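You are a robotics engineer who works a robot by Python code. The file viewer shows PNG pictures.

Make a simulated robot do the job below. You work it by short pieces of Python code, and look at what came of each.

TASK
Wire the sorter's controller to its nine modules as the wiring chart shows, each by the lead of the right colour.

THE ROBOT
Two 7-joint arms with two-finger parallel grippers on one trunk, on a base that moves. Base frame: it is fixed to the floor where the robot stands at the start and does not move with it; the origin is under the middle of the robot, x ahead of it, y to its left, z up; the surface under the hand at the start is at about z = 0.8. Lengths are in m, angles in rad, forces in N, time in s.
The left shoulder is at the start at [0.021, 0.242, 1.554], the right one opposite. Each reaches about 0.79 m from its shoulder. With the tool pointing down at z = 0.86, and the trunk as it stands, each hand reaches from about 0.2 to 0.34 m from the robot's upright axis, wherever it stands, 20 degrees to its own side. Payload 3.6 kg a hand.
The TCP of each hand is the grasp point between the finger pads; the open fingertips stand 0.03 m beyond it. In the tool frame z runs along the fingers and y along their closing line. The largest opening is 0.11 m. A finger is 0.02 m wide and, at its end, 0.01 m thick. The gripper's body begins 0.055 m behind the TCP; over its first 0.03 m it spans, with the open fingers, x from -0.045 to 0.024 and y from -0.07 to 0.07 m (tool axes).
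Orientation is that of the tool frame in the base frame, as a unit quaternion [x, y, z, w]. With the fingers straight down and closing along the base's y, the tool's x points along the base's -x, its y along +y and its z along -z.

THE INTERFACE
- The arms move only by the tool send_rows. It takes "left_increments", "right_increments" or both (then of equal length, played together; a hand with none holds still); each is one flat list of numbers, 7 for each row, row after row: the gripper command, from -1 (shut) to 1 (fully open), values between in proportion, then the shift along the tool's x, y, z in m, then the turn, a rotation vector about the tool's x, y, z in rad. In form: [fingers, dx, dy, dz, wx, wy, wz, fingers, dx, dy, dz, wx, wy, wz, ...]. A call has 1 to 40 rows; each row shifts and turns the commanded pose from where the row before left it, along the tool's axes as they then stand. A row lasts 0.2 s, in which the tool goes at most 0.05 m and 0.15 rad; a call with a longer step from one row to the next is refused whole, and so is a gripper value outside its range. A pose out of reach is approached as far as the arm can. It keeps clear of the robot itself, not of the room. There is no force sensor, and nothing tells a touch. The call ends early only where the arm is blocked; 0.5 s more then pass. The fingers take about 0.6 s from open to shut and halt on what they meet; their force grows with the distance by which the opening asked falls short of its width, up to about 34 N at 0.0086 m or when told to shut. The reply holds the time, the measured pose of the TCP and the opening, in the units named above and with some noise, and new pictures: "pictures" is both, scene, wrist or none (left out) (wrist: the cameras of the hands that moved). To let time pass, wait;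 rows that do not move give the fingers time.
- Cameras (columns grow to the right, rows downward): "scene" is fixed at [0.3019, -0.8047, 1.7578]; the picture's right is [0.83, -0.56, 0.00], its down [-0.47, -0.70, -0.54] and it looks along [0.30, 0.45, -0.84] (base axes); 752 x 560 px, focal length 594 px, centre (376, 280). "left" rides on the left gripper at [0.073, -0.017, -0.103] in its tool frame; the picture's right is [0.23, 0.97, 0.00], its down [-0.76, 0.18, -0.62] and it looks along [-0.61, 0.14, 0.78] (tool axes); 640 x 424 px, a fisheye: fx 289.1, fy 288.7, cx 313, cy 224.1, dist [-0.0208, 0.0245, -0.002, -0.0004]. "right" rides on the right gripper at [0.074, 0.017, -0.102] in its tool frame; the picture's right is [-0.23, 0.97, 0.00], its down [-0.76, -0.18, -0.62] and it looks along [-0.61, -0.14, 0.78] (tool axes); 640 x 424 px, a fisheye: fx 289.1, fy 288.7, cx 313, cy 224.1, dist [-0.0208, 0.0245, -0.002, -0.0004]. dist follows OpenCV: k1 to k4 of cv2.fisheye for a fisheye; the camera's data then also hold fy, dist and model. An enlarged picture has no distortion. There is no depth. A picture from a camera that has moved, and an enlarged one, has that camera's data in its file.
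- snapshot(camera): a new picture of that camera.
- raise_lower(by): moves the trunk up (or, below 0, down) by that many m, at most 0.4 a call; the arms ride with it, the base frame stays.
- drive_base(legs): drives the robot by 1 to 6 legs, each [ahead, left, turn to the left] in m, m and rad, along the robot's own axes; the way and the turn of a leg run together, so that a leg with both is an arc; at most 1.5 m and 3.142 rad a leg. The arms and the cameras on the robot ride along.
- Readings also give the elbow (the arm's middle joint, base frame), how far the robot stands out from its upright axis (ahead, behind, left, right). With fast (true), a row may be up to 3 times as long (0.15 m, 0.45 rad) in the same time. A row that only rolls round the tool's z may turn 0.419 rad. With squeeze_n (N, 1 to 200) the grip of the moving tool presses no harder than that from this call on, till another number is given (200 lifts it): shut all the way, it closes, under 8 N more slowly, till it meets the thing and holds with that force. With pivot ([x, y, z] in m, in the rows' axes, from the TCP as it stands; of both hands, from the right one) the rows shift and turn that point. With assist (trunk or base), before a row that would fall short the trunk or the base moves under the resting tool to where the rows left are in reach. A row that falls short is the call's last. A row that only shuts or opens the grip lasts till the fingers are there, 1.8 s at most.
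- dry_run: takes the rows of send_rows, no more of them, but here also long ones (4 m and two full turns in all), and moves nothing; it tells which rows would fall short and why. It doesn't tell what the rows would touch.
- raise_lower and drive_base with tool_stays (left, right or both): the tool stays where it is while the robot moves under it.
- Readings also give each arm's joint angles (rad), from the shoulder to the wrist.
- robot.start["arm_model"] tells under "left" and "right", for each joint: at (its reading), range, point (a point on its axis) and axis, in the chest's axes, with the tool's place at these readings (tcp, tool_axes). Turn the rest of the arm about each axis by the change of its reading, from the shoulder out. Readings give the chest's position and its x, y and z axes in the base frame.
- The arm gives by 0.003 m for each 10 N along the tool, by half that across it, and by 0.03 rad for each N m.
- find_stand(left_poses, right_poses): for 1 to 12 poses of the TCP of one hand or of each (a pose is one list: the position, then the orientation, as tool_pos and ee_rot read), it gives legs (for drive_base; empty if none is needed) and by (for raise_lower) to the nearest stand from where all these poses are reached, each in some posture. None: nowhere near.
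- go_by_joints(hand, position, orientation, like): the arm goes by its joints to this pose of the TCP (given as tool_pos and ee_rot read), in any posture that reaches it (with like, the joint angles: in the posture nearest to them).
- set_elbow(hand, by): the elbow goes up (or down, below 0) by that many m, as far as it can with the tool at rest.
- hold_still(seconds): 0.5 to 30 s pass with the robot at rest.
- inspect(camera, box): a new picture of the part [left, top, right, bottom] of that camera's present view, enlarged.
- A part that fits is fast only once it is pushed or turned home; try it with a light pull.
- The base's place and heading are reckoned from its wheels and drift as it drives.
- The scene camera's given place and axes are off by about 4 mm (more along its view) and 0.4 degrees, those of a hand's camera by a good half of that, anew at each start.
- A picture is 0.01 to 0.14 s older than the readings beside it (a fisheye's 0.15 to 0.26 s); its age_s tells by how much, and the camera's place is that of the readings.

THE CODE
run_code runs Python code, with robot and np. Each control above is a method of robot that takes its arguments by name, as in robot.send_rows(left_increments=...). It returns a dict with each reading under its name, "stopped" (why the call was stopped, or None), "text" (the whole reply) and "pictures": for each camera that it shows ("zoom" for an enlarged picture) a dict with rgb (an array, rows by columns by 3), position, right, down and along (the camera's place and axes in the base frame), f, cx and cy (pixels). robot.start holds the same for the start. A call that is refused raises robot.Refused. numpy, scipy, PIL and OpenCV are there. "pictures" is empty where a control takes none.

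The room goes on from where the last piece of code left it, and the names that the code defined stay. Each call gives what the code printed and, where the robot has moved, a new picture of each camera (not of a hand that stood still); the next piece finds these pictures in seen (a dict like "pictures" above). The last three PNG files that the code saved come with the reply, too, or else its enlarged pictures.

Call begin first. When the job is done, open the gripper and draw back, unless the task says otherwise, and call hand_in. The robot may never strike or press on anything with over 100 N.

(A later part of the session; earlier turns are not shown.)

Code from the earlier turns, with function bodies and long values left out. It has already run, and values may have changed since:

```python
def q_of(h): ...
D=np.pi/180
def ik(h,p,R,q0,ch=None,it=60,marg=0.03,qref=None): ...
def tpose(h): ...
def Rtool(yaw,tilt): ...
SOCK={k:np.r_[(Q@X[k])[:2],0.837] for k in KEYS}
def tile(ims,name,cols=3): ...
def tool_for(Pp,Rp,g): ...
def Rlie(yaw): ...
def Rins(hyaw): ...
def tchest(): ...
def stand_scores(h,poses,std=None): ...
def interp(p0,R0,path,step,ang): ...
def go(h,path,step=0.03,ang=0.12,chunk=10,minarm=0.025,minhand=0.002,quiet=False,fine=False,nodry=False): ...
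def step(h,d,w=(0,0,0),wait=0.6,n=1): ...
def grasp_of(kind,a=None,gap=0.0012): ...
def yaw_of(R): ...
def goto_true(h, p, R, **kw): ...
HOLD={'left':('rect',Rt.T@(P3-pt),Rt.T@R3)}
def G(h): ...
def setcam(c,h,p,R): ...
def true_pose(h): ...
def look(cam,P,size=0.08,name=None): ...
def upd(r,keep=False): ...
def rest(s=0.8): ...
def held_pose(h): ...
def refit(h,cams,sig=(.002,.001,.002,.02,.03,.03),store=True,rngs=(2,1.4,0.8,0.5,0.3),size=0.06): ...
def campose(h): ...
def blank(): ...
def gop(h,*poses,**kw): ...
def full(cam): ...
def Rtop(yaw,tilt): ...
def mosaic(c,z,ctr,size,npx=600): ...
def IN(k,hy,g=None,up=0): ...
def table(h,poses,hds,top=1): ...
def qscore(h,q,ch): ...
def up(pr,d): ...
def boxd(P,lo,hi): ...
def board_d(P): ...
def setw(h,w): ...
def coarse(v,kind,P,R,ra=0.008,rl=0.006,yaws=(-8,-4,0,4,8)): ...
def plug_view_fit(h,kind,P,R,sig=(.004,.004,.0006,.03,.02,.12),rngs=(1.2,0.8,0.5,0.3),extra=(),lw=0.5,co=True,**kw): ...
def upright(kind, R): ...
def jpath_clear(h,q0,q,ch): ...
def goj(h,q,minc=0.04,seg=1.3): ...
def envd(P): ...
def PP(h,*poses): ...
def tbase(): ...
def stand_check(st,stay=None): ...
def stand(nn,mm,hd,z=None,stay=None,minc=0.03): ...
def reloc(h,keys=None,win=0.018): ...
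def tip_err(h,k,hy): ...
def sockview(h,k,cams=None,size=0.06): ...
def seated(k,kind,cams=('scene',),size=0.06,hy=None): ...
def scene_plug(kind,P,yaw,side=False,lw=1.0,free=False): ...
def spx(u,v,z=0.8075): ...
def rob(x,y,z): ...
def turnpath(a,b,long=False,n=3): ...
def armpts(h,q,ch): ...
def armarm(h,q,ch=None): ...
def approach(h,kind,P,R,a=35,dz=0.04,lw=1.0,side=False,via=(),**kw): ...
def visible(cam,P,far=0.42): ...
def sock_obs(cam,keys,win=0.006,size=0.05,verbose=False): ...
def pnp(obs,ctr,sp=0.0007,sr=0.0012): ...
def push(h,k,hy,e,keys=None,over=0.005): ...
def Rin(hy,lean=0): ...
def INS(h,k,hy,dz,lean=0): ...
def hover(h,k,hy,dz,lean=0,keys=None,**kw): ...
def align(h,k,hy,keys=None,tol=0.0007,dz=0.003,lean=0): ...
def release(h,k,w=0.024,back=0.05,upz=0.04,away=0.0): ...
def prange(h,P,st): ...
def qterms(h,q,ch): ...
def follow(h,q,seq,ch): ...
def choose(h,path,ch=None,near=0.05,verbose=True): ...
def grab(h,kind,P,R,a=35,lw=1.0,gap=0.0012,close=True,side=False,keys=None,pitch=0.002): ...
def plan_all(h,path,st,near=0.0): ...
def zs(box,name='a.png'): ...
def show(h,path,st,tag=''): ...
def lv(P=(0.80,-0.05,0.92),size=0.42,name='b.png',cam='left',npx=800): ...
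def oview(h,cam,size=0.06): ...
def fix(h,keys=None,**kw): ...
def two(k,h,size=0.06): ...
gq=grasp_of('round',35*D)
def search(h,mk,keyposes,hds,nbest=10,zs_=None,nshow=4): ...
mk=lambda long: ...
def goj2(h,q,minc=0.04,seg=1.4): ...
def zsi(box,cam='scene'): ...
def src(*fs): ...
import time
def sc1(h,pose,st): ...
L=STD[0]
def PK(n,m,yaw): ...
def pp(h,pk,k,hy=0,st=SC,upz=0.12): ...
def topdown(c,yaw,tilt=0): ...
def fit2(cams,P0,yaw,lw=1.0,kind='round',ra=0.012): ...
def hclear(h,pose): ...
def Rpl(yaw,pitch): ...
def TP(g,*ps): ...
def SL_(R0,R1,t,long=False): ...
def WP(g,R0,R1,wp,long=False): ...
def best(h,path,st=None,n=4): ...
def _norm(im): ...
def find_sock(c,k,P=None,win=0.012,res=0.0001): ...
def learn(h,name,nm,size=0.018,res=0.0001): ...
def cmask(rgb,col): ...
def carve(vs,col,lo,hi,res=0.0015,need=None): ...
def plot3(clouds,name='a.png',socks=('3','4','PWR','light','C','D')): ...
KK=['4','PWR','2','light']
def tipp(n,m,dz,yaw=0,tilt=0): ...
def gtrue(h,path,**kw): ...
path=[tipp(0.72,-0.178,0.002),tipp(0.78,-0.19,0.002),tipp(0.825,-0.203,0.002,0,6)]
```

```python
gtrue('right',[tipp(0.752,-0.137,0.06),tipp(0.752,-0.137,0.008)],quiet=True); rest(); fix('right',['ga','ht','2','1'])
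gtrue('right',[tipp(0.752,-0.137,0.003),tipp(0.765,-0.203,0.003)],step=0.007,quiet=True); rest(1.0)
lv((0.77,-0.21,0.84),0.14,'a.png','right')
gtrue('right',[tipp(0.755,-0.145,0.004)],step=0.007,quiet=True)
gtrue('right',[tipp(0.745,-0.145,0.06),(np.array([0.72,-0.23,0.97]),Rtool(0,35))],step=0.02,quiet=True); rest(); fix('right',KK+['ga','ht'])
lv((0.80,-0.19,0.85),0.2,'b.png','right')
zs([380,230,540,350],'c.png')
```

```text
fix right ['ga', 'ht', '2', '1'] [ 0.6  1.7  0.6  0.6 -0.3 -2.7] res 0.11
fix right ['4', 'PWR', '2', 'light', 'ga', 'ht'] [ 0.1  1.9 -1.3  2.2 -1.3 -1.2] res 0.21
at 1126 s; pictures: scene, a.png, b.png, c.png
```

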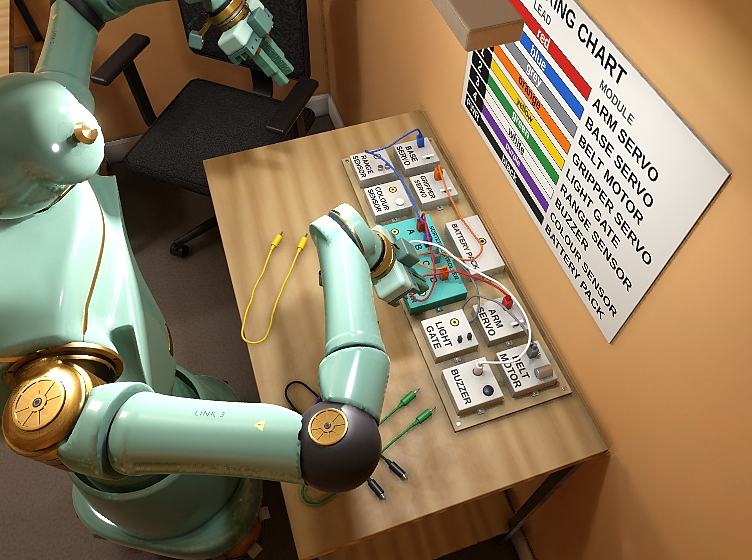

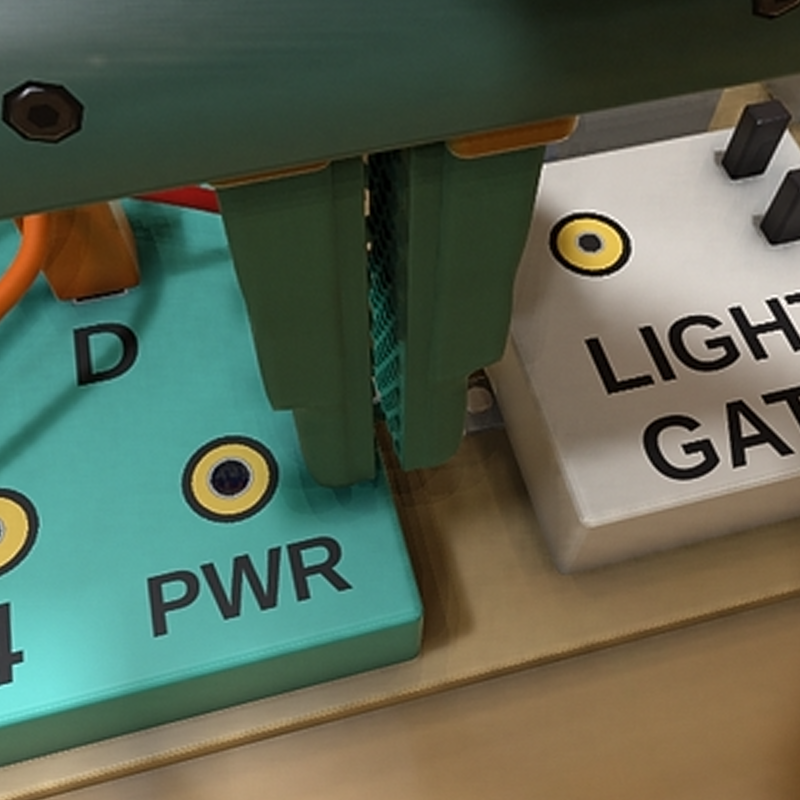

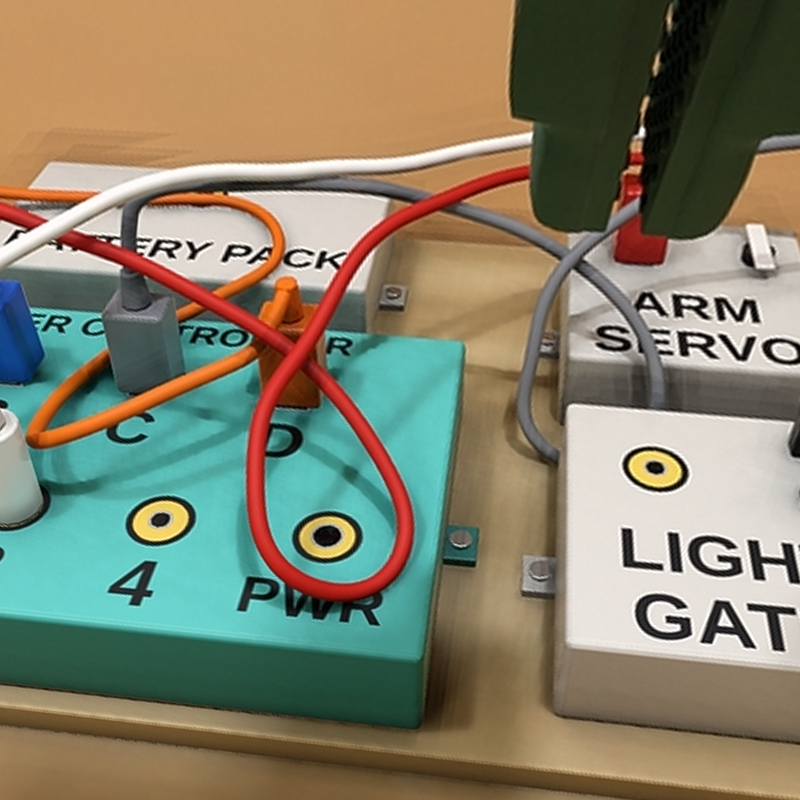

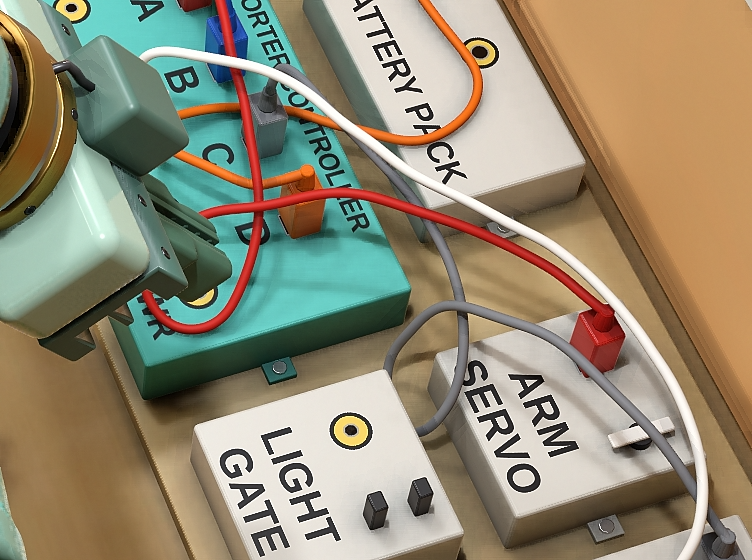

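```python
EXTRA=[0.0]
_grasp_of=grasp_of
def grasp_of(kind,a=None,gap=0.0012):
    p,R=_grasp_of(kind,a,gap); return p+EXTRA[0]*R[:,0],R
st=tuple(tbase())
for k in ['2','1','col']: print('right',k,[(hy,sc1('right',IN(k,hy,gq),st)) for hy in (0,20,35)])
for k,hy in [('col',0),('col',20),('rng',20)]:
    print(k,hy); table('right',[IN(k,hy,gq),PK(0.634,-0.179,51)],[0,15,30])
for hy in (55,40): print('batt',hy,hclear('right',IN('batt',hy,gq))); table('right',[IN('batt',hy,gq)],[0,15,30,45])
for hy in (-55,-40,-20,0): print('batt',hy,hclear('left',IN('batt',hy,gq))); table('left',[IN('batt',hy,gq)],[0,-15,-30])
```

```text
right 2 [(0, [1.32, 1.7]), (20, [1.57, 2.27]), (35, [1.52, 2.24])]
right 1 [(0, [1.03, 1.17]), (20, [1.49, 1.78]), (35, [1.58, 2.1])]
right col [(0, [-9.0, -9.0]), (20, [-0.77, -0.77]), (35, [-0.08, -0.08])]
col 0
   right [('+', [0.1, 0.08, 0.0, 1.06], 1.43), ('-', [0.21, 0.08, 0.0, 1.2], 1.43)]
   right [('+', [0.05, -0.0, 15.0, 1.12], 1.43), ('-', [0.16, 0.04, 15.0, 1.2], 1.43)]
   right [('+', [-0.0, -0.04, 30.0, 1.12], 1.43), ('-', [0.14, -0.04, 30.0, 1.3], 1.43)]
col 20
   right [('+', [0.15, 0.04, 0.0, 1.2], 1.43), ('-', [0.21, 0.04, 0.0, 1.3], 1.43)]
   right [('+', [0.1, -0.04, 15.0, 1.2], 1.43), ('-', [0.16, -0.0, 15.0, 1.3], 1.43)]
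   right [('+', [0.05, -0.08, 30.0, 1.2], 1.43), ('-', [0.14, -0.08, 30.0, 1.3], 1.43)]
rng 20
   right [('+', [0.15, 0.08, 0.0, 1.12], 1.43), ('-', [0.21, 0.08, 0.0, 1.2], 1.43)]
   right [('+', [0.15, -0.0, 15.0, 1.2], 1.43), ('-', [0.16, 0.04, 15.0, 1.2], 1.43)]
   right [('+', [0.1, -0.04, 30.0, 1.2], 1.43), ('-', [0.14, 0.04, 30.0, 1.2], 1.43)]
batt 55 (0.0134, 2, array([ 0.945, -0.167,  0.927]), array([-0.021, -0.058, -0.055,  0.   ]))
   right [('+', [0.21, 0.08, 0.0, 1.06], 1.92), ('-', [0.21, 0.04, 0.0, 1.06], 1.96)]
   right [('+', [0.16, 0.08, 15.0, 1.06], 1.97), ('-', [0.16, -0.12, 15.0, 1.06], 1.97)]
   right [('+', [0.14, 0.04, 30.0, 1.06], 1.97), ('-', [0.14, -0.24, 30.0, 1.06], 1.97)]
   right [('+', [0.13, -0.12, 45.0, 1.06], 1.97), ('-', [0.13, -0.32, 45.0, 1.06], 1.97)]
batt 40 (0.0297, 1, array([ 0.788, -0.189,  0.916]), array([ 0.082,  0.019, -0.114,  0.021]))
   right [('+', [0.21, 0.12, 0.0, 1.12], 1.64), ('-', [0.21, -0.08, 0.0, 1.06], 1.97)]
   right [('+', [0.15, 0.12, 15.0, 1.12], 1.79), ('-', [0.16, -0.16, 15.0, 1.06], 1.97)]
   right [('+', [0.14, 0.08, 30.0, 1.06], 1.97), ('-', [0.14, -0.24, 30.0, 1.06], 1.97)]
   right [('+', [0.13, -0.08, 45.0, 1.2], 1.97), ('-', [0.13, -0.32, 45.0, 1.06], 1.97)]
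batt -55 (0.0134, 2, array([ 0.945, -0.044,  0.927]), array([-0.021,  0.058, -0.055,  0.   ]))
   left [('+', [0.21, -0.28, 0.0, 1.06], 1.94), ('-', [0.21, -0.24, 0.0, 1.06], 1.96)]
   left [('+', [0.16, -0.32, -15.0, 1.06], 1.97), ('-', [0.16, -0.28, -15.0, 1.06], 1.97)]
   left [('+', [0.14, -0.32, -30.0, 1.06], 1.97), ('-', [0.14, -0.32, -30.0, 1.06], 1.97)]
batt -40 (0.0259, 1, array([ 0.788, -0.022,  0.916]), array([ 0.082, -0.019, -0.114,  0.021]))
   left [('+', [0.21, -0.32, 0.0, 1.12], 1.56), ('-', [0.21, -0.32, 0.0, 1.06], 1.97)]
   left [('+', [0.15, -0.32, -15.0, 1.12], 1.7), ('-', [0.16, -0.32, -15.0, 1.12], 1.97)]
   left [('+', [0.14, -0.32, -30.0, 1.06], 1.97), ('-', [0.14, -0.32, -30.0, 1.06], 1.97)]
batt -20 (0.0268, 1, array([ 0.767, -0.071,  0.916]), array([ 0.082, -0.019, -0.114,  0.021]))
   left [('+', [0.21, -0.12, 0.0, 1.12], 1.37), ('-', [0.21, -0.32, 0.0, 1.06], 1.97)]
   left [('+', [0.16, -0.08, -15.0, 1.12], 1.54), ('-', [0.16, -0.32, -15.0, 1.12], 1.97)]
   left [('+', [0.14, -0.32, -30.0, 1.2], 1.97), ('-', [0.14, -0.32, -30.0, 1.2], 1.97)]
batt 0 (0.0237, 1, array([ 0.765, -0.125,  0.916]), array([ 0.082, -0.019, -0.114,  0.021]))
   left [('+', [0.21, -0.24, 0.0, 1.06], 1.72), ('-', [0.21, -0.32, 0.0, 1.06], 1.97)]
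   left [('+', [0.15, -0.08, -15.0, 1.06], 1.72), ('-', [0.16, -0.32, -15.0, 1.06], 1.97)]
   left [('+', [0.05, -0.32, -30.0, 1.06], 1.97), ('-', [0.14, -0.32, -30.0, 1.2], 1.97)]
at 1126 s; pictures: none, as the robot has not moved
```

```python
names=['rng','col','1','2','4','PWR','light','batt','p1','p2','g1','g2','k1','k2','y1','y2']
poses=[IN('rng',20,gq),IN('col',10,gq),IN('1',0,gq),IN('2',0,gq),IN('4',0,gq),IN('PWR',0,gq),IN('light',0,gq),IN('batt',45,gq),PK(0.634,-0.179,51),PK(0.667,-0.204,52.5),PK(0.687,-0.3465,24),PK(0.701,-0.385,20.5),PK(0.622,-0.469,-62),PK(0.58,-0.49,-62),PK(0.549,0.055,49),PK(0.591,0.0375,56)]
SR=stand_scores('right',poses)
a=SR[:,:,1].min(0); print(names)
for i in np.argsort(-a)[:6]: print(np.round(L[i],2),np.round(SR[:,i,1],1))
a=SR[[0,1,2,3,4,5,6,8,9,10,11,14,15]][:,:,1].min(0)
for i in np.argsort(-a)[:6]: print(np.round(L[i],2),np.round(SR[:,i,1],1))
```

```text
['rng', 'col', '1', '2', '4', 'PWR', 'light', 'batt', 'p1', 'p2', 'g1', 'g2', 'k1', 'k2', 'y1', 'y2']
[ 0.13 -0.04 45.    1.3 ] [1.9 2.2 2.3 2.1 2.  1.9 2.2 1.4 1.4 1.4 1.4 1.4 1.4 1.4 1.4 1.4]
[ 0.13 -0.   45.    1.3 ] [2.1 2.2 2.1 2.  1.9 1.9 2.2 1.3 1.4 1.4 1.4 1.4 1.4 1.3 1.4 1.4]
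[ 0.13 -0.08 45.    1.3 ] [1.4 2.2 2.4 2.3 2.  2.  2.2 1.4 1.4 1.4 1.3 1.4 1.4 1.4 1.4 1.4]
[ 0.13  0.04 45.    1.3 ] [2.1 2.2 2.  2.  1.9 2.  2.2 1.2 1.4 1.4 1.4 1.4 1.4 1.4 1.4 1.4]
[ 0.16 -0.04 15.    1.2 ] [1.2 2.2 2.4 2.2 1.9 1.7 2.  1.4 1.1 1.2 1.  1.3 1.3 1.  1.1 1.3]
[ 0.1  -0.08 30.    1.2 ] [1.  2.1 2.4 2.3 2.  1.9 2.1 1.1 1.1 1.2 1.4 1.4 1.4 1.1 1.1 1.3]
[ 0.13 -0.04 45.    1.3 ] [1.9 2.2 2.3 2.1 2.  1.9 2.2 1.4 1.4 1.4 1.4 1.4 1.4 1.4 1.4 1.4]
[ 0.13 -0.   45.    1.3 ] [2.1 2.2 2.1 2.  1.9 1.9 2.2 1.3 1.4 1.4 1.4 1.4 1.4 1.3 1.4 1.4]
[ 0.1  -0.04 45.    1.3 ] [1.5 2.2 2.4 2.4 2.3 2.2 2.2 0.6 1.4 1.4 1.4 1.4 1.4 1.4 1.4 1.4]
[ 0.1 -0.  45.   1.3] [1.9 2.2 2.4 2.3 2.2 2.2 2.2 0.5 1.4 1.4 1.4 1.4 1.4 1.4 1.4 1.4]
[ 0.16  0.12 15.    1.3 ] [ 1.8  2.2  2.4  2.4  2.4  2.4  2.2 -9.   1.4  1.4  1.4  1.4  1.4  1.4  1.4  1.4]
[ 0.16  0.08 15.    1.3 ] [ 1.5  2.1  2.4  2.4  2.4  2.4  2.2 -9.   1.4  1.4  1.4  1.4  1.4  1.4  1.4  1.4]
at 1126 s; pictures: none, as the robot has not moved
```

```python
def pp2(h,P,yaw,k,hy,st,g=None,mid=None):
    g=g or gq; S_=SOCK[k]; R0=Rlie(yaw); R1=Rins(hy); out=[]
    short=(180+hy-yaw+180)%360-180
    for long in (False,True):
        m=mid if mid is not None else ((P[0]+S_[0])/2-0.02,(P[1]+S_[1])/2,1.03)
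        wp=[(P[0],P[1],0.8064,0),(P[0],P[1],0.92,0),((P[0]+m[0])/2,(P[1]+m[1])/2,m[2]-0.03,0.33),(*m,0.66),(S_[0]-0.01,S_[1],0.99,1),(*S_,1)]
        o=plan_all(h,WP(g,R0,R1,wp,long),st); dy=short-(360*np.sign(short) if long else 0)
        out.append((int(dy),o[0][1],np.round(o[0][2],2).tolist()) if o and o[0][0]>0 else (int(dy),None))
    print(h,k,hy,st,*out,sep='\n    ')
t0=time.time()
S1=(0.15,-0.12,0,1.12); S2=(0.15,0.06,0,1.15); S3=(0.13,-0.02,45,1.3); S4=(0.2,-0.24,0,1.1)
for st in (S2,S3): pp2('right',(0.634,-0.179),51,'col',15,st)
pp2('right',(0.622,-0.469),-62,'PWR',0,S1)
pp2('right',(0.622,-0.469),-62,'PWR',0,S2)
for st in (S1,S4): pp2('left',(0.58,-0.49),-62,'batt',-50,st)
print(time.time()-t0)
```

```text
right
    col
    15
    (0.15, 0.06, 0, 1.15)
    (144, (0.74, 'lim', 0.94), [0.62, 1.26, -0.99, 1.95, -1.56, 0.37, -0.78])
    (-216, (0.09, 'lim', 0.14), [0.51, -0.33, 0.85, 1.95, 2.59, 2.63, -2.54])
right
    col
    15
    (0.13, -0.02, 45, 1.3)
    (144, (0.48, 'lim', 0.44), [-0.47, -0.01, 0.9, 1.7, 1.71, -1.18, 2.04])
    (-216, None)
right
    PWR
    0
    (0.15, -0.12, 0, 1.12)
    (-118, (0.75, 'lim', 0.11), [1.72, 0.7, -2.17, 2.08, 1.64, -2.42, 0.41])
    (242, None)
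right
    PWR
    0
    (0.15, 0.06, 0, 1.15)
    (-118, (1.11, 'lim', 0.11), [1.42, 1.21, -1.91, 1.92, 0.89, -1.83, -0.36])
    (242, None)
left
    batt
    -50
    (0.15, -0.12, 0, 1.12)
    (-168, None)
    (192, None)
left
    batt
    -50
    (0.2, -0.24, 0, 1.1)
    (-168, None)
    (192, (0.87, 'body', 0.14), [1.19, -0.04, -1.64, 1.82, 0.58, -1.19, -1.87])
35.34640645980835
at 1126 s; pictures: none, as the robot has not moved
```

```python
t0=time.time()
for yaw in (50,30,0): pp2('left',(0.67,-0.02),yaw,'col',0,S1)
pp2('right',(0.634,-0.179),51,'4',0,S1)
print(time.time()-t0)
```

```text
left
    col
    0
    (0.15, -0.12, 0, 1.12)
    (130, (1.01, 'lim', 0.0), [1.72, -0.05, -2.12, 1.59, 1.88, -2.35, 0.35])
    (-230, (0.09, 'lim', 0.5), [1.87, -0.15, -2.3, 1.59, -2.65, 2.07, 2.0])
left
    col
    0
    (0.15, -0.12, 0, 1.12)
    (150, (1.21, 'lim', 0.11), [1.66, 0.14, -2.07, 1.87, 1.5, -2.33, 0.13])
    (-210, (0.09, 'lim', 0.43), [1.98, -0.11, -2.41, 1.87, -2.76, 1.85, 2.13])
left
    col
    0
    (0.15, -0.12, 0, 1.12)
    (-180, (0.54, 'lim', 0.1), [1.33, 0.56, -1.78, 2.15, 0.67, -1.91, -0.78])
    (180, None)
right
    4
    0
    (0.15, -0.12, 0, 1.12)
    (129, (0.38, 'lim', 0.0), [0.51, 0.69, -0.74, 2.16, -2.73, 1.02, -0.2])
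    (-231, (0.12, 'lim', 0.32), [1.85, 0.72, -2.35, 2.16, -0.09, -0.62, -1.18])
22.852362632751465
at 1126 s; pictures: none, as the robot has not moved
```

```python
go('right',[(np.array([0.66,-0.25,1.0]),Rtool(0,35))],quiet=True)
b=tbase(); stand(b[0],b[1],b[2],1.2)
path=[up(PK(0.634,-0.179,51),0.12),PK(0.634,-0.179,51),up(PK(0.634,-0.179,51),0.012),up(PK(0.68,-0.09,51),0.012),up(PK(0.665,-0.02,35),0.012),PK(0.665,-0.02,35),up(PK(0.665,-0.02,35),0.1)]
o=best('right',path,n=6)
pp2('left',(0.665,-0.02),35,'col',0,tuple(tbase()))
print(q_of('right'),q_of('left'))
```

```text
{'left': (True, {'hand': 0.162, 'arm': 0.162, 'wall': 0.404, 'body': 0.278, 'lim': 0.358, 'elbow': 2.155, 'tip': 0.195}), 'right': (True, {'hand': 0.206, 'arm': 0.206, 'wall': 0.375, 'body': 0.166, 'lim': 0.323, 'elbow': 2.19, 'tip': 0.134})}
stand [ 0.148 -0.123 -0.427  1.2  ] {'left': ([1.43, 1.36, -0.84, 2.06, 2.14, -1.69, 0.7], {'hand': 0.151, 'arm': 0.151, 'wall': 0.384, 'body': 0.276, 'lim': 0.455, 'elbow': 2.058}), 'right': ([1.97, 0.64, -1.73, 2.08, 1.64, -1.67, 2.0], {'hand': 0.214, 'arm': 0.214, 'wall': 0.357, 'body': 0.191, 'lim': 0.434, 'elbow': 2.079})}
   (1.05, 'lim', 0.0) [ 0.98  0.85 -1.23  2.15  0.9  -0.84 -2.46] [ 0.71  0.11 -1.03  1.82  0.47 -1.37 -2.18]
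   (0.98, 'sing', 0.18) [ 1.15  0.88 -1.43  2.15  0.82 -0.75 -2.33] [ 0.83  0.17 -1.16  1.82  0.5  -1.35 -2.03]
   (0.92, 'sing', 0.18) [ 1.79  0.77 -2.19  2.15  0.24 -0.54 -1.53] [ 1.47  0.21 -1.85  1.82  0.58 -1.19 -1.32]
   (0.92, 'sing', 0.18) [ 1.32  0.89 -1.63  2.15  0.71 -0.67 -2.18] [ 0.97  0.22 -1.31  1.82  0.53 -1.32 -1.87]
   (0.88, 'sing', 0.18) [ 1.65  0.83 -2.02  2.15  0.42 -0.56 -1.78] [ 1.3   0.25 -1.66  1.82  0.57 -1.24 -1.51]
   (0.88, 'sing', 0.18) [ 1.5   0.87 -1.83  2.15  0.58 -0.61 -2.  ] [ 1.13  0.25 -1.48  1.82  0.55 -1.29 -1.7 ]
left
    col
    0
    (np.float64(0.14833496494126255), np.float64(-0.12293692519955286), np.float64(-0.4268787939290271), np.float64(1.2001))
    (145, (1.12, 'lim', 0.0), [1.46, 0.05, -2.17, 1.57, 1.33, -2.12, 0.06])
    (-215, None)
[ 1.969  0.641 -1.731  2.079  1.642 -1.669  1.995] [ 1.431  1.36  -0.836  2.058  2.143 -1.689  0.7  ]
at 1130 s; pictures: scene, right, left
```

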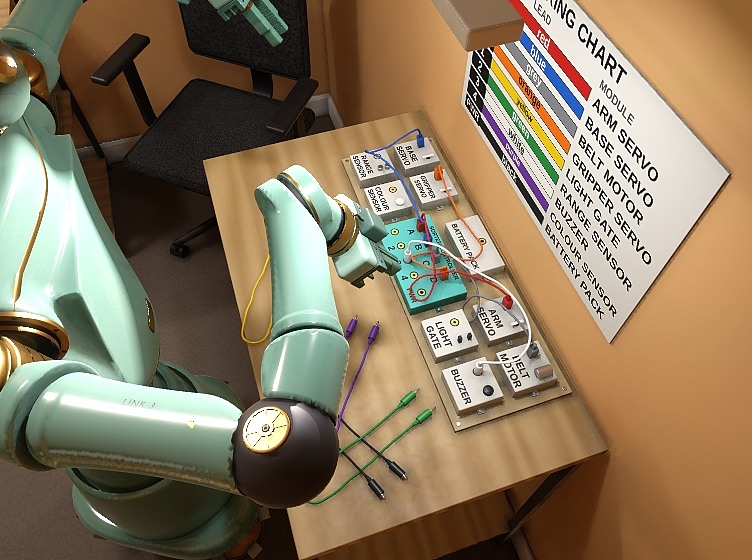

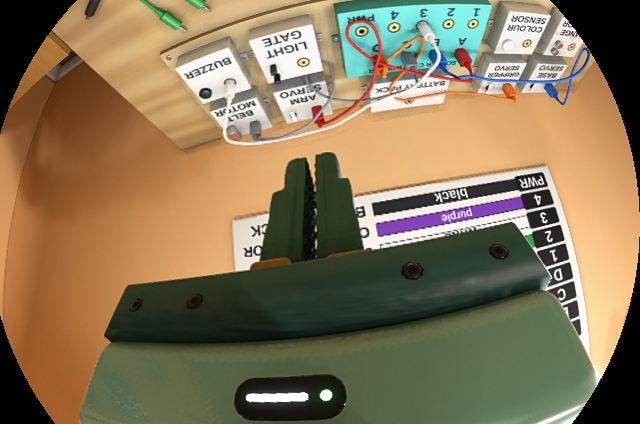

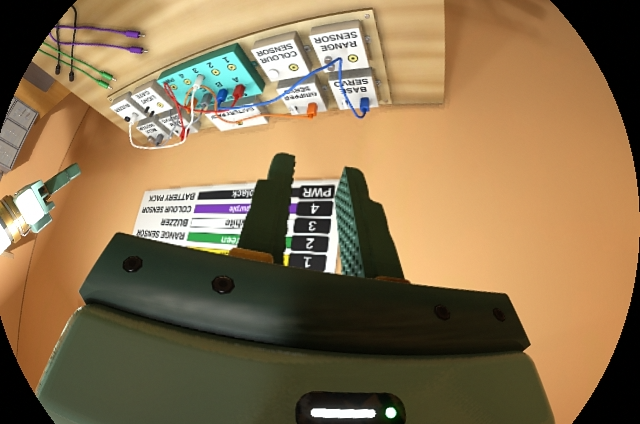

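```python
def prepick(h,P,yaw,q0,dz=0.14,g=None):
    pk=tool_for(np.array([P[0],P[1],0.8064]),Rlie(yaw),g or grasp_of('round',35*D)); q,ok=ik(h,*up(pk,dz),np.array(q0,float),tchest()); assert ok; goj2(h,q)
setw('right',0.026)
prepick('right',(0.634,-0.179),51,[1.15,0.88,-1.43,2.15,0.82,-0.75,-2.33])
Pp,Rp,ims=approach('right','round',np.array([0.634,-0.179,0.8064]),Rlie(51),lw=0.6)
tile(ims,'a.png')
```

```text
right by joints [ 1.22  0.91 -1.46  2.19  0.86 -0.76 -2.3 ] off 0.04 {'hand': 0.165, 'arm': 0.227, 'wall': 0.389, 'body': 0.2, 'lim': 0.319, 'elbow': 2.194}
right err mm [-1.8  1.2 -0.8] deg [-0.17  0.06 -0.14] q [ 0.96  0.84 -1.46  2.    0.56 -0.59 -2.34] {'hand': 0.062, 'arm': 0.125, 'wall': 0.394, 'body': 0.207, 'lim': 0.508, 'elbow': 2.005}
fix right ['PWR', '4', 'light'] [-1.   1.2 -1.2  0.4  0.6  0.4] res 0.01
plug [ 0.6339 -0.1786  0.8065] yaw 50.7 pitch -0.4 roll 0.0 res 0.021
at 1139 s; pictures: scene, right, a.png
```

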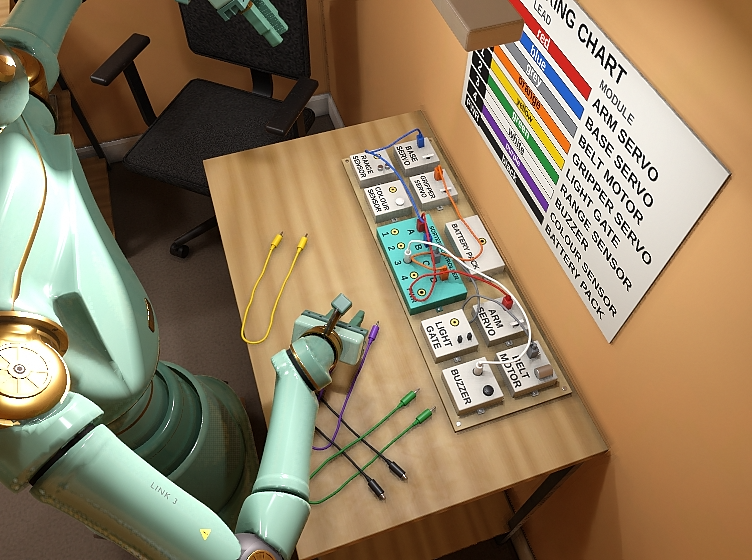

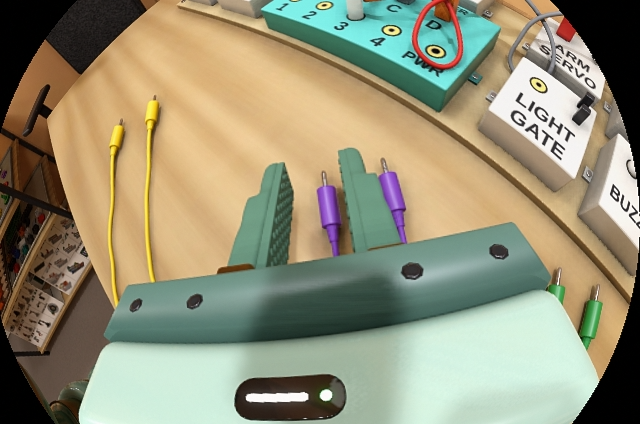

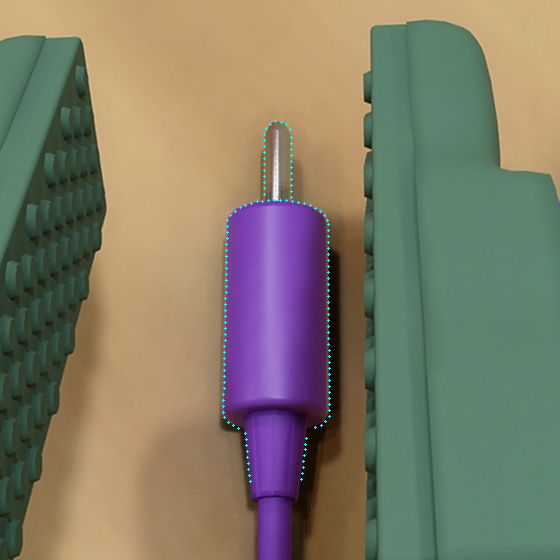

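```python
grab('right','round',Pp,Rp,lw=0.6,gap=0.0009)
gop('right',((0.634,-0.179,0.822),Rlie(51)),((0.685,-0.10,0.822),Rlie(55)),step=0.015); rest()
gop('right',((0.67,-0.02,0.822),Rlie(45)),step=0.015); rest()
zs([230,230,460,520],'a.png')
```

```text
fix right ['PWR'] [ 0.1  1.3  0.8  0.1 -0.3  0.4] res 0.01
plug [ 0.6331 -0.1787  0.8065] yaw 50.6 pitch 0.0 roll 0.0 res 0.010
right err mm [ 1.1 -1.3  1.3] deg [ 0.01  0.   -0.15] q [ 0.88  0.79 -1.45  1.9   0.45 -0.51 -2.35] {'hand': 0.024, 'arm': 0.086, 'wall': 0.394, 'body': 0.211, 'lim': 0.612, 'elbow': 1.901}
fix: no socket seen
off target mm [-0.9  1.  -0.5]
fix: no socket seen
plug [ 0.6329 -0.1803  0.8066] yaw 50.3 pitch 0.0 roll 0.0 res 0.020
width 0.0112 in tool [ 0.0022 -0.0003  0.0376] nominal [0.0025 0.     0.0383] axis [0.575  0.0009 0.8182] nominal [0.5736 0.     0.8192]
right err mm [-0.8  0.1 -1.7] deg [-0.14  0.    0.16] q [ 1.11  0.53 -1.58  1.65  0.66 -0.47 -2.44] {'hand': 0.037, 'arm': 0.1, 'wall': 0.331, 'body': 0.201, 'lim': 0.557, 'elbow': 1.649}
right err mm [ 2.7 -1.3 -0.4] deg [-0.03  0.13 -0.06] q [ 0.89  0.27 -1.37  1.62  0.43 -0.86 -2.16] {'hand': 0.039, 'arm': 0.102, 'wall': 0.37, 'body': 0.149, 'lim': 0.675, 'elbow': 1.618}
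at 1149 s; pictures: scene, right, a.png
```

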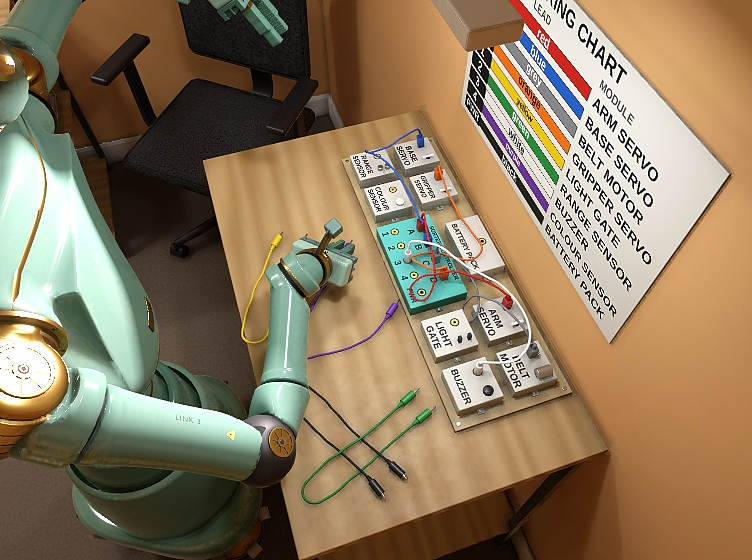

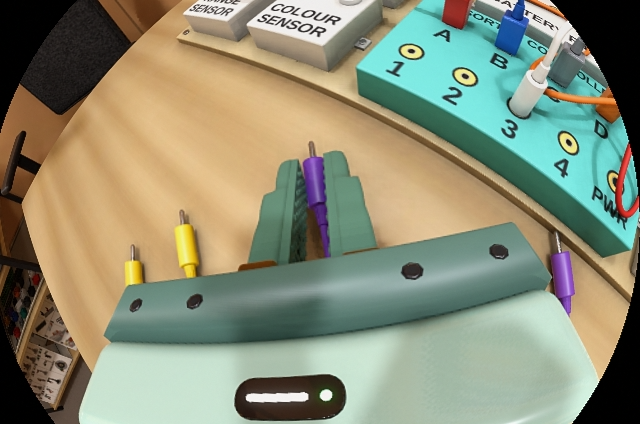

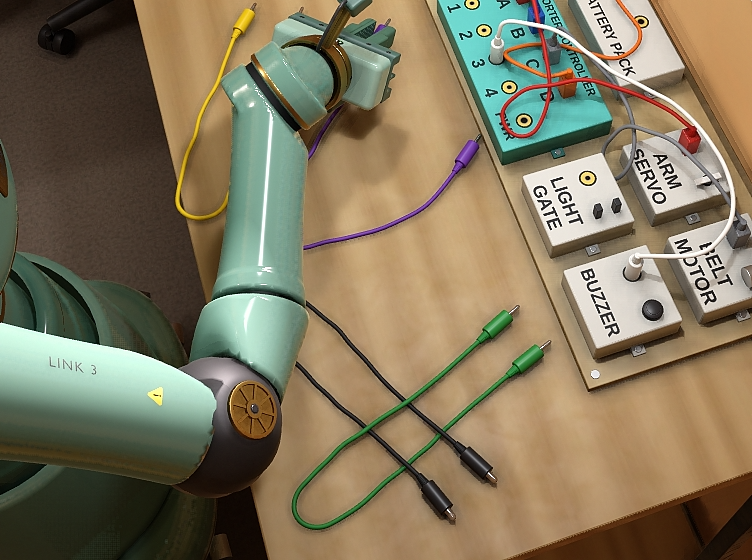

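```python
fix('right')
gtrue('right',PP('right',((0.665,-0.02,0.822),Rlie(42)),((0.665,-0.02,0.807),Rlie(42))),step=0.008,quiet=True); rest()
setw('right',0.026); HOLD.pop('right'); rest()
step('right',[0,0,0.08],n=5,wait=0)
go('right',[up(PK(0.66,-0.30,10),0.2)]); rest(1)
zs([230,200,460,520],'a.png')
```

```text
fix right ['2', '4', '1'] [-0.1  1.1 -0.1  1.   0.  -0.5] res 0.03
right err mm [ 2.  -0.6 -1.3] deg [0.03 0.03 0.08] q [ 0.85  0.88 -0.89  2.42  0.88 -1.7  -1.6 ] {'hand': 0.222, 'arm': 0.19, 'wall': 0.433, 'body': 0.162, 'lim': 0.092, 'elbow': 2.421}
at 1157 s; pictures: scene, right, a.png
```

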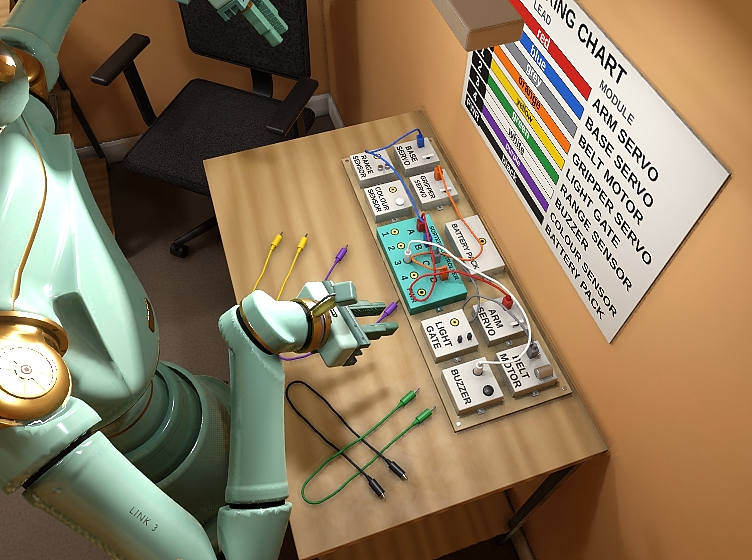

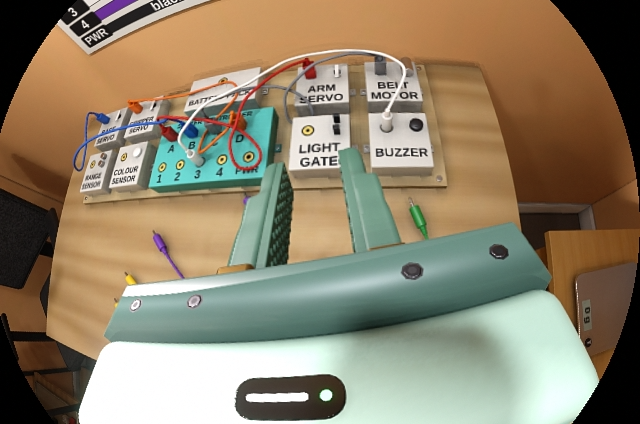

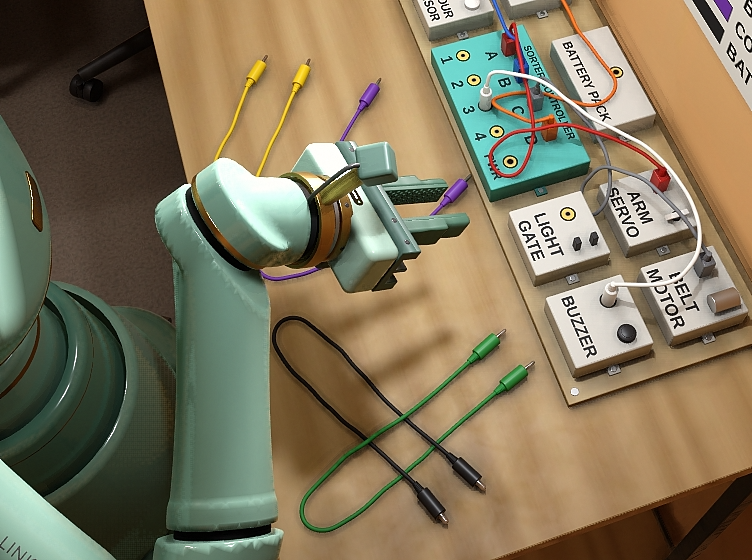

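```python
prepick('right',(0.622,-0.469),-62,[1.46,0.61,-2.16,1.81,1.37,-2.2,0.25],dz=0.12)
Pp,Rp,im=scene_plug('round',[0.665,-0.02,0.8064],42,lw=0.6)
setw('left',0.026)
prepick('left',Pp,yaw_of(Rp),[1.46,0.05,-2.17,1.57,1.33,-2.12,0.06],dz=0.12)
Pp,Rp,ims=approach('left','round',Pp,Rp,lw=0.6)
tile(ims,'a.png')
```

```text
right by joints [ 1.75  0.71 -2.13  2.1   1.73 -2.46  0.36] off 0.02 {'hand': 0.145, 'arm': 0.207, 'wall': 0.376, 'body': 0.203, 'lim': 0.403, 'elbow': 2.1}
plug [ 0.6631 -0.0177  0.8064] yaw 45.4 pitch -2.2 roll -0.0 res 0.020
Traceback (most recent call last):
  File "code270", line 4, in <module>
    prepick('left',Pp,yaw_of(Rp),[1.46,0.05,-2.17,1.57,1.33,-2.12,0.06],dz=0.12)
    ~~~~~~~^^^^^^^^^^^^^^^^^^^^^^^^^^^^^^^^^^^^^^^^^^^^^^^^^^^^^^^^^^^^^^^^^^^^^
  File "code267", line 2, in prepick
    pk=tool_for(np.array([P[0],P[1],0.8064]),Rlie(yaw),g or grasp_of('round',35*D)); q,ok=ik(h,*up(pk,dz),np.array(q0,float),tchest()); assert ok; goj2(h,q)
                                                                                                                                                   ~~~~^^^^^
  File "code204", line 7, in goj2
    if min(m['hand'],m['arm'],m['wall'],m['tip'],aa)<minc: raise RuntimeError('joint path clearance %s %.3f at %s'%(fmt(m),aa,np.round(q0,2)))
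                                                           ^^^^^^^^^^^^^^^^^^^^^^^^^^^^^^^^^^^^^^^^^^^^^^^^^^^^^^^^^^^^^^^^^^^^^^^^^^^^^^^^^^^
RuntimeError: joint path clearance {'hand': 0.143, 'arm': 0.151, 'wall': 0.294, 'body': 0.147, 'lim': 0.406, 'elbow': 1.719, 'tip': 0.079} 0.031 at [ 1.43  1.36 -0.84  2.06  2.14 -1.69  0.7 ]
at 1161 s; pictures: scene, right, 3340_zoom.png
```

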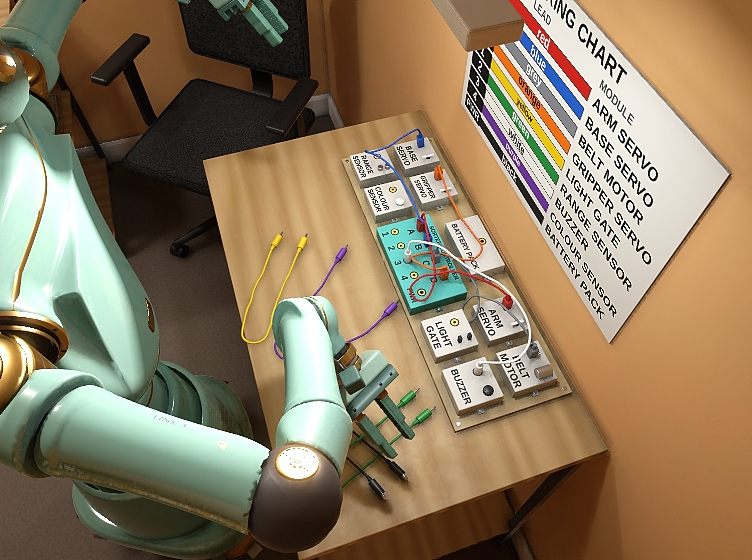

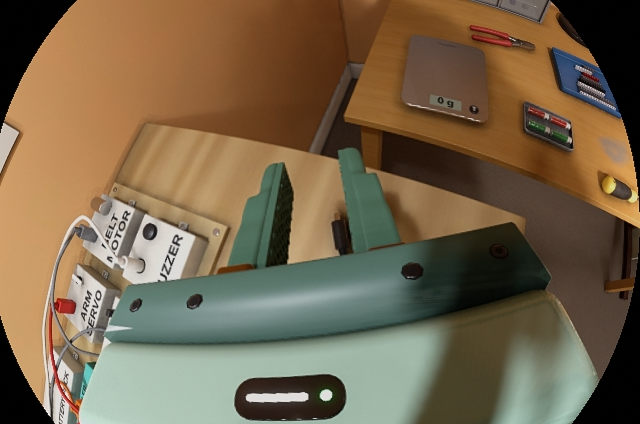

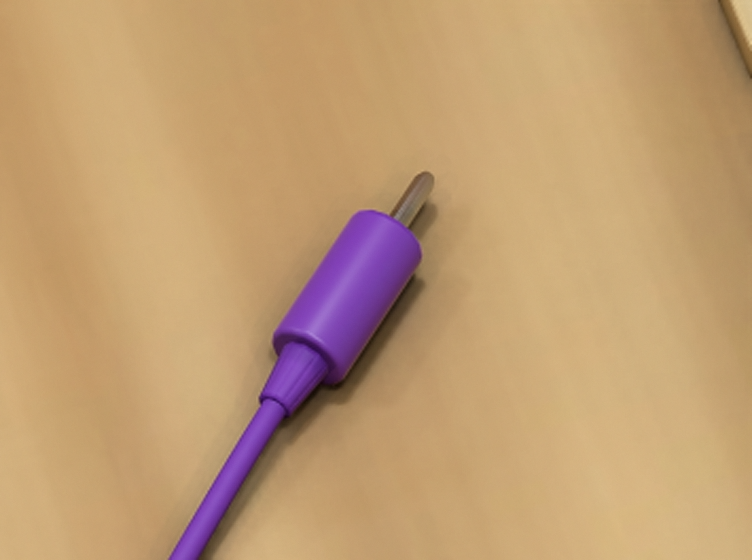

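```python
p,R=tpose('right'); go('right',[(p+[0.06,-0.12,0.02],R)])
prepick('left',Pp,yaw_of(Rp),[1.46,0.05,-2.17,1.57,1.33,-2.12,0.06],dz=0.12)
Pp,Rp,ims=approach('left','round',Pp,Rp,lw=0.6)
tile(ims,'a.png')
```

```text
right err mm [ 1.  -0.2 -0.6] deg [0.15 0.1  0.07] q [ 1.71  1.   -1.98  1.89  1.27 -2.05 -0.34] {'hand': 0.163, 'arm': 0.226, 'wall': 0.315, 'body': 0.259, 'lim': 0.589, 'elbow': 1.89}
left by joints [ 1.74  0.03 -2.07  1.72  1.89 -2.4   0.31] off 0.06 {'hand': 0.143, 'arm': 0.205, 'wall': 0.362, 'body': 0.145, 'lim': 0.431, 'elbow': 1.721}
left err mm [-0.6  1.7 -0.4] deg [-0.19 -0.22  0.09] q [ 1.54  0.   -2.12  1.57  1.66 -2.3   0.26] {'hand': 0.063, 'arm': 0.125, 'wall': 0.37, 'body': 0.138, 'lim': 0.403, 'elbow': 1.571}
fix left ['2', '1', '4', 'col'] [ 1.1  1.1 -1.2 -0.2  0.4  0.7] res 0.02
plug [ 0.6634 -0.0176  0.8056] yaw 44.2 pitch -1.5 roll -0.1 res 0.022
at 1167 s; pictures: scene, right, left, a.png
```

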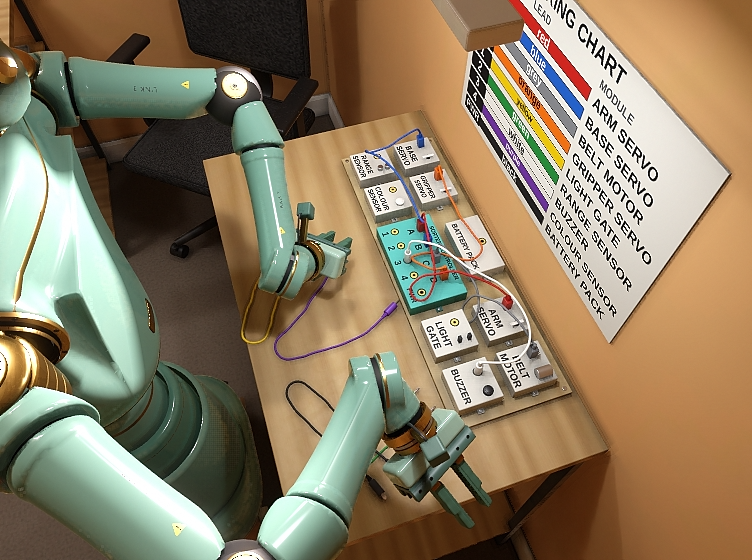

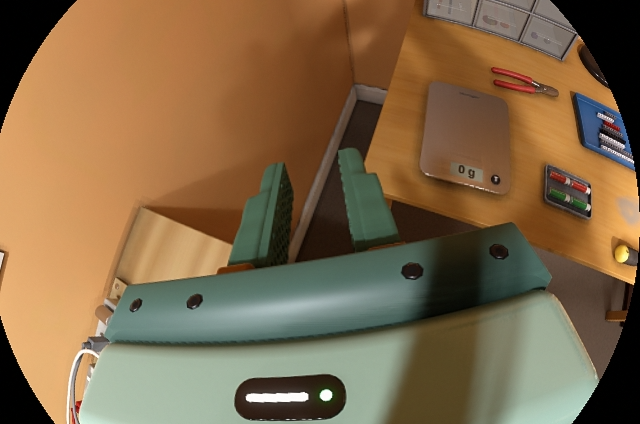

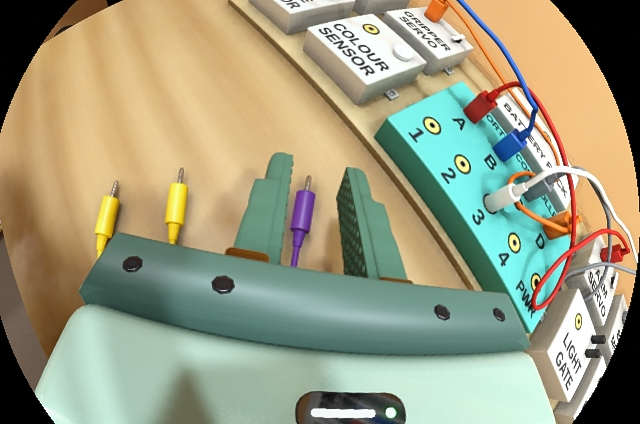

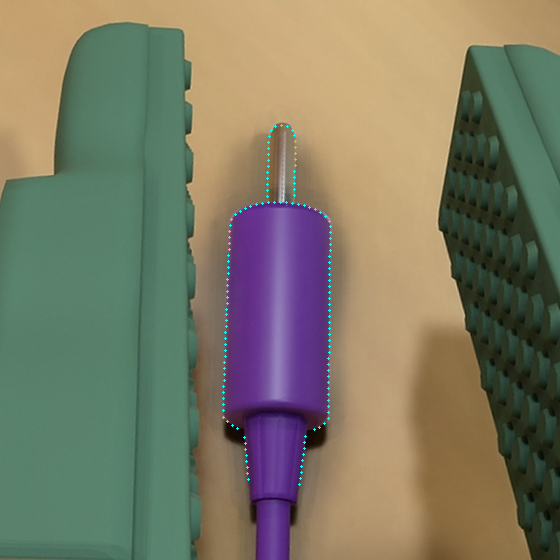

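```python
grab('left','round',Pp,Rp,lw=0.6,gap=0.0009)
R0=held_pose('left')[1]
path=WP(G('left'),R0,Rins(0),[(0.663,-0.018,0.90,0),(0.68,0.0,0.95,0.33),(0.71,0.04,0.96,0.66),(0.75,0.07,0.93,1),(0.76,0.0756,0.89,1)])
print(follow('left',q_of('left'),interp(*tpose('left'),path,.04,.15),tchest()))
go('left',path); rest(); fix('left',['col','rng','1','2'])
ims=refit('left',['left'],sig=(0.001,0.001,0.001,0.001,0.03,0.03),store=False)
lv((0.80,0.08,0.86),0.2,'a.png','left')
zs([250,120,480,380],'b.png')
```

```text
fix left ['2', '1', '4'] [ 0.4  1.6  0.6 -0.4 -0.2  0.6] res 0.01
plug [ 0.6633 -0.0175  0.8065] yaw 44.3 pitch 0.0 roll 0.0 res 0.035
left err mm [-0.1  1.7 -0.2] deg [-0.01 -0.18 -0.23] q [ 1.44 -0.01 -2.15  1.48  1.52 -2.22  0.19] {'hand': 0.022, 'arm': 0.085, 'wall': 0.378, 'body': 0.133, 'lim': 0.387, 'elbow': 1.477}
fix left ['2', '1', '4'] [ 0.1  1.6 -0.9 -0.6  0.3  1. ] res 0.02
off target mm [ 0.5 -0.4  0.4]
fix left ['2', '1', '4'] [ 0.2  1.7 -0.9 -0.7  0.3  1. ] res 0.02
plug [ 0.6633 -0.0168  0.8066] yaw 43.9 pitch -0.0 roll -0.0 res 0.006
width 0.0116 in tool [ 0.0031 -0.      0.0384] nominal [0.0025 0.     0.0383] axis [0.5727 0.0015 0.8198] nominal [0.5736 0.     0.8192]
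((1.17, 'lim', 0.0), array([ 1.4868,  0.7339, -1.6484,  1.7535,  1.1525, -1.3237,  1.6157]))
left err mm [-0.8 -0.3  0.3] deg [-0.06 -0.34  0.01] q [ 1.46  0.74 -1.62  1.75  1.14 -1.33  1.61] {'hand': 0.127, 'arm': 0.214, 'wall': 0.278, 'body': 0.235, 'lim': 0.759, 'elbow': 1.754}
fix left ['col', 'rng', '1', '2'] [ 0.6  1.1 -0.7  1.3 -0.1  0.5] res 0.04
refit: shift mm [ 0.12 -0.18 -0.41] turn deg [ 0.   0.  -0.8] res 0.022 in tool [0.0028 0.0001 0.0388]
at 1180 s; pictures: scene, left, a.png, b.png
```

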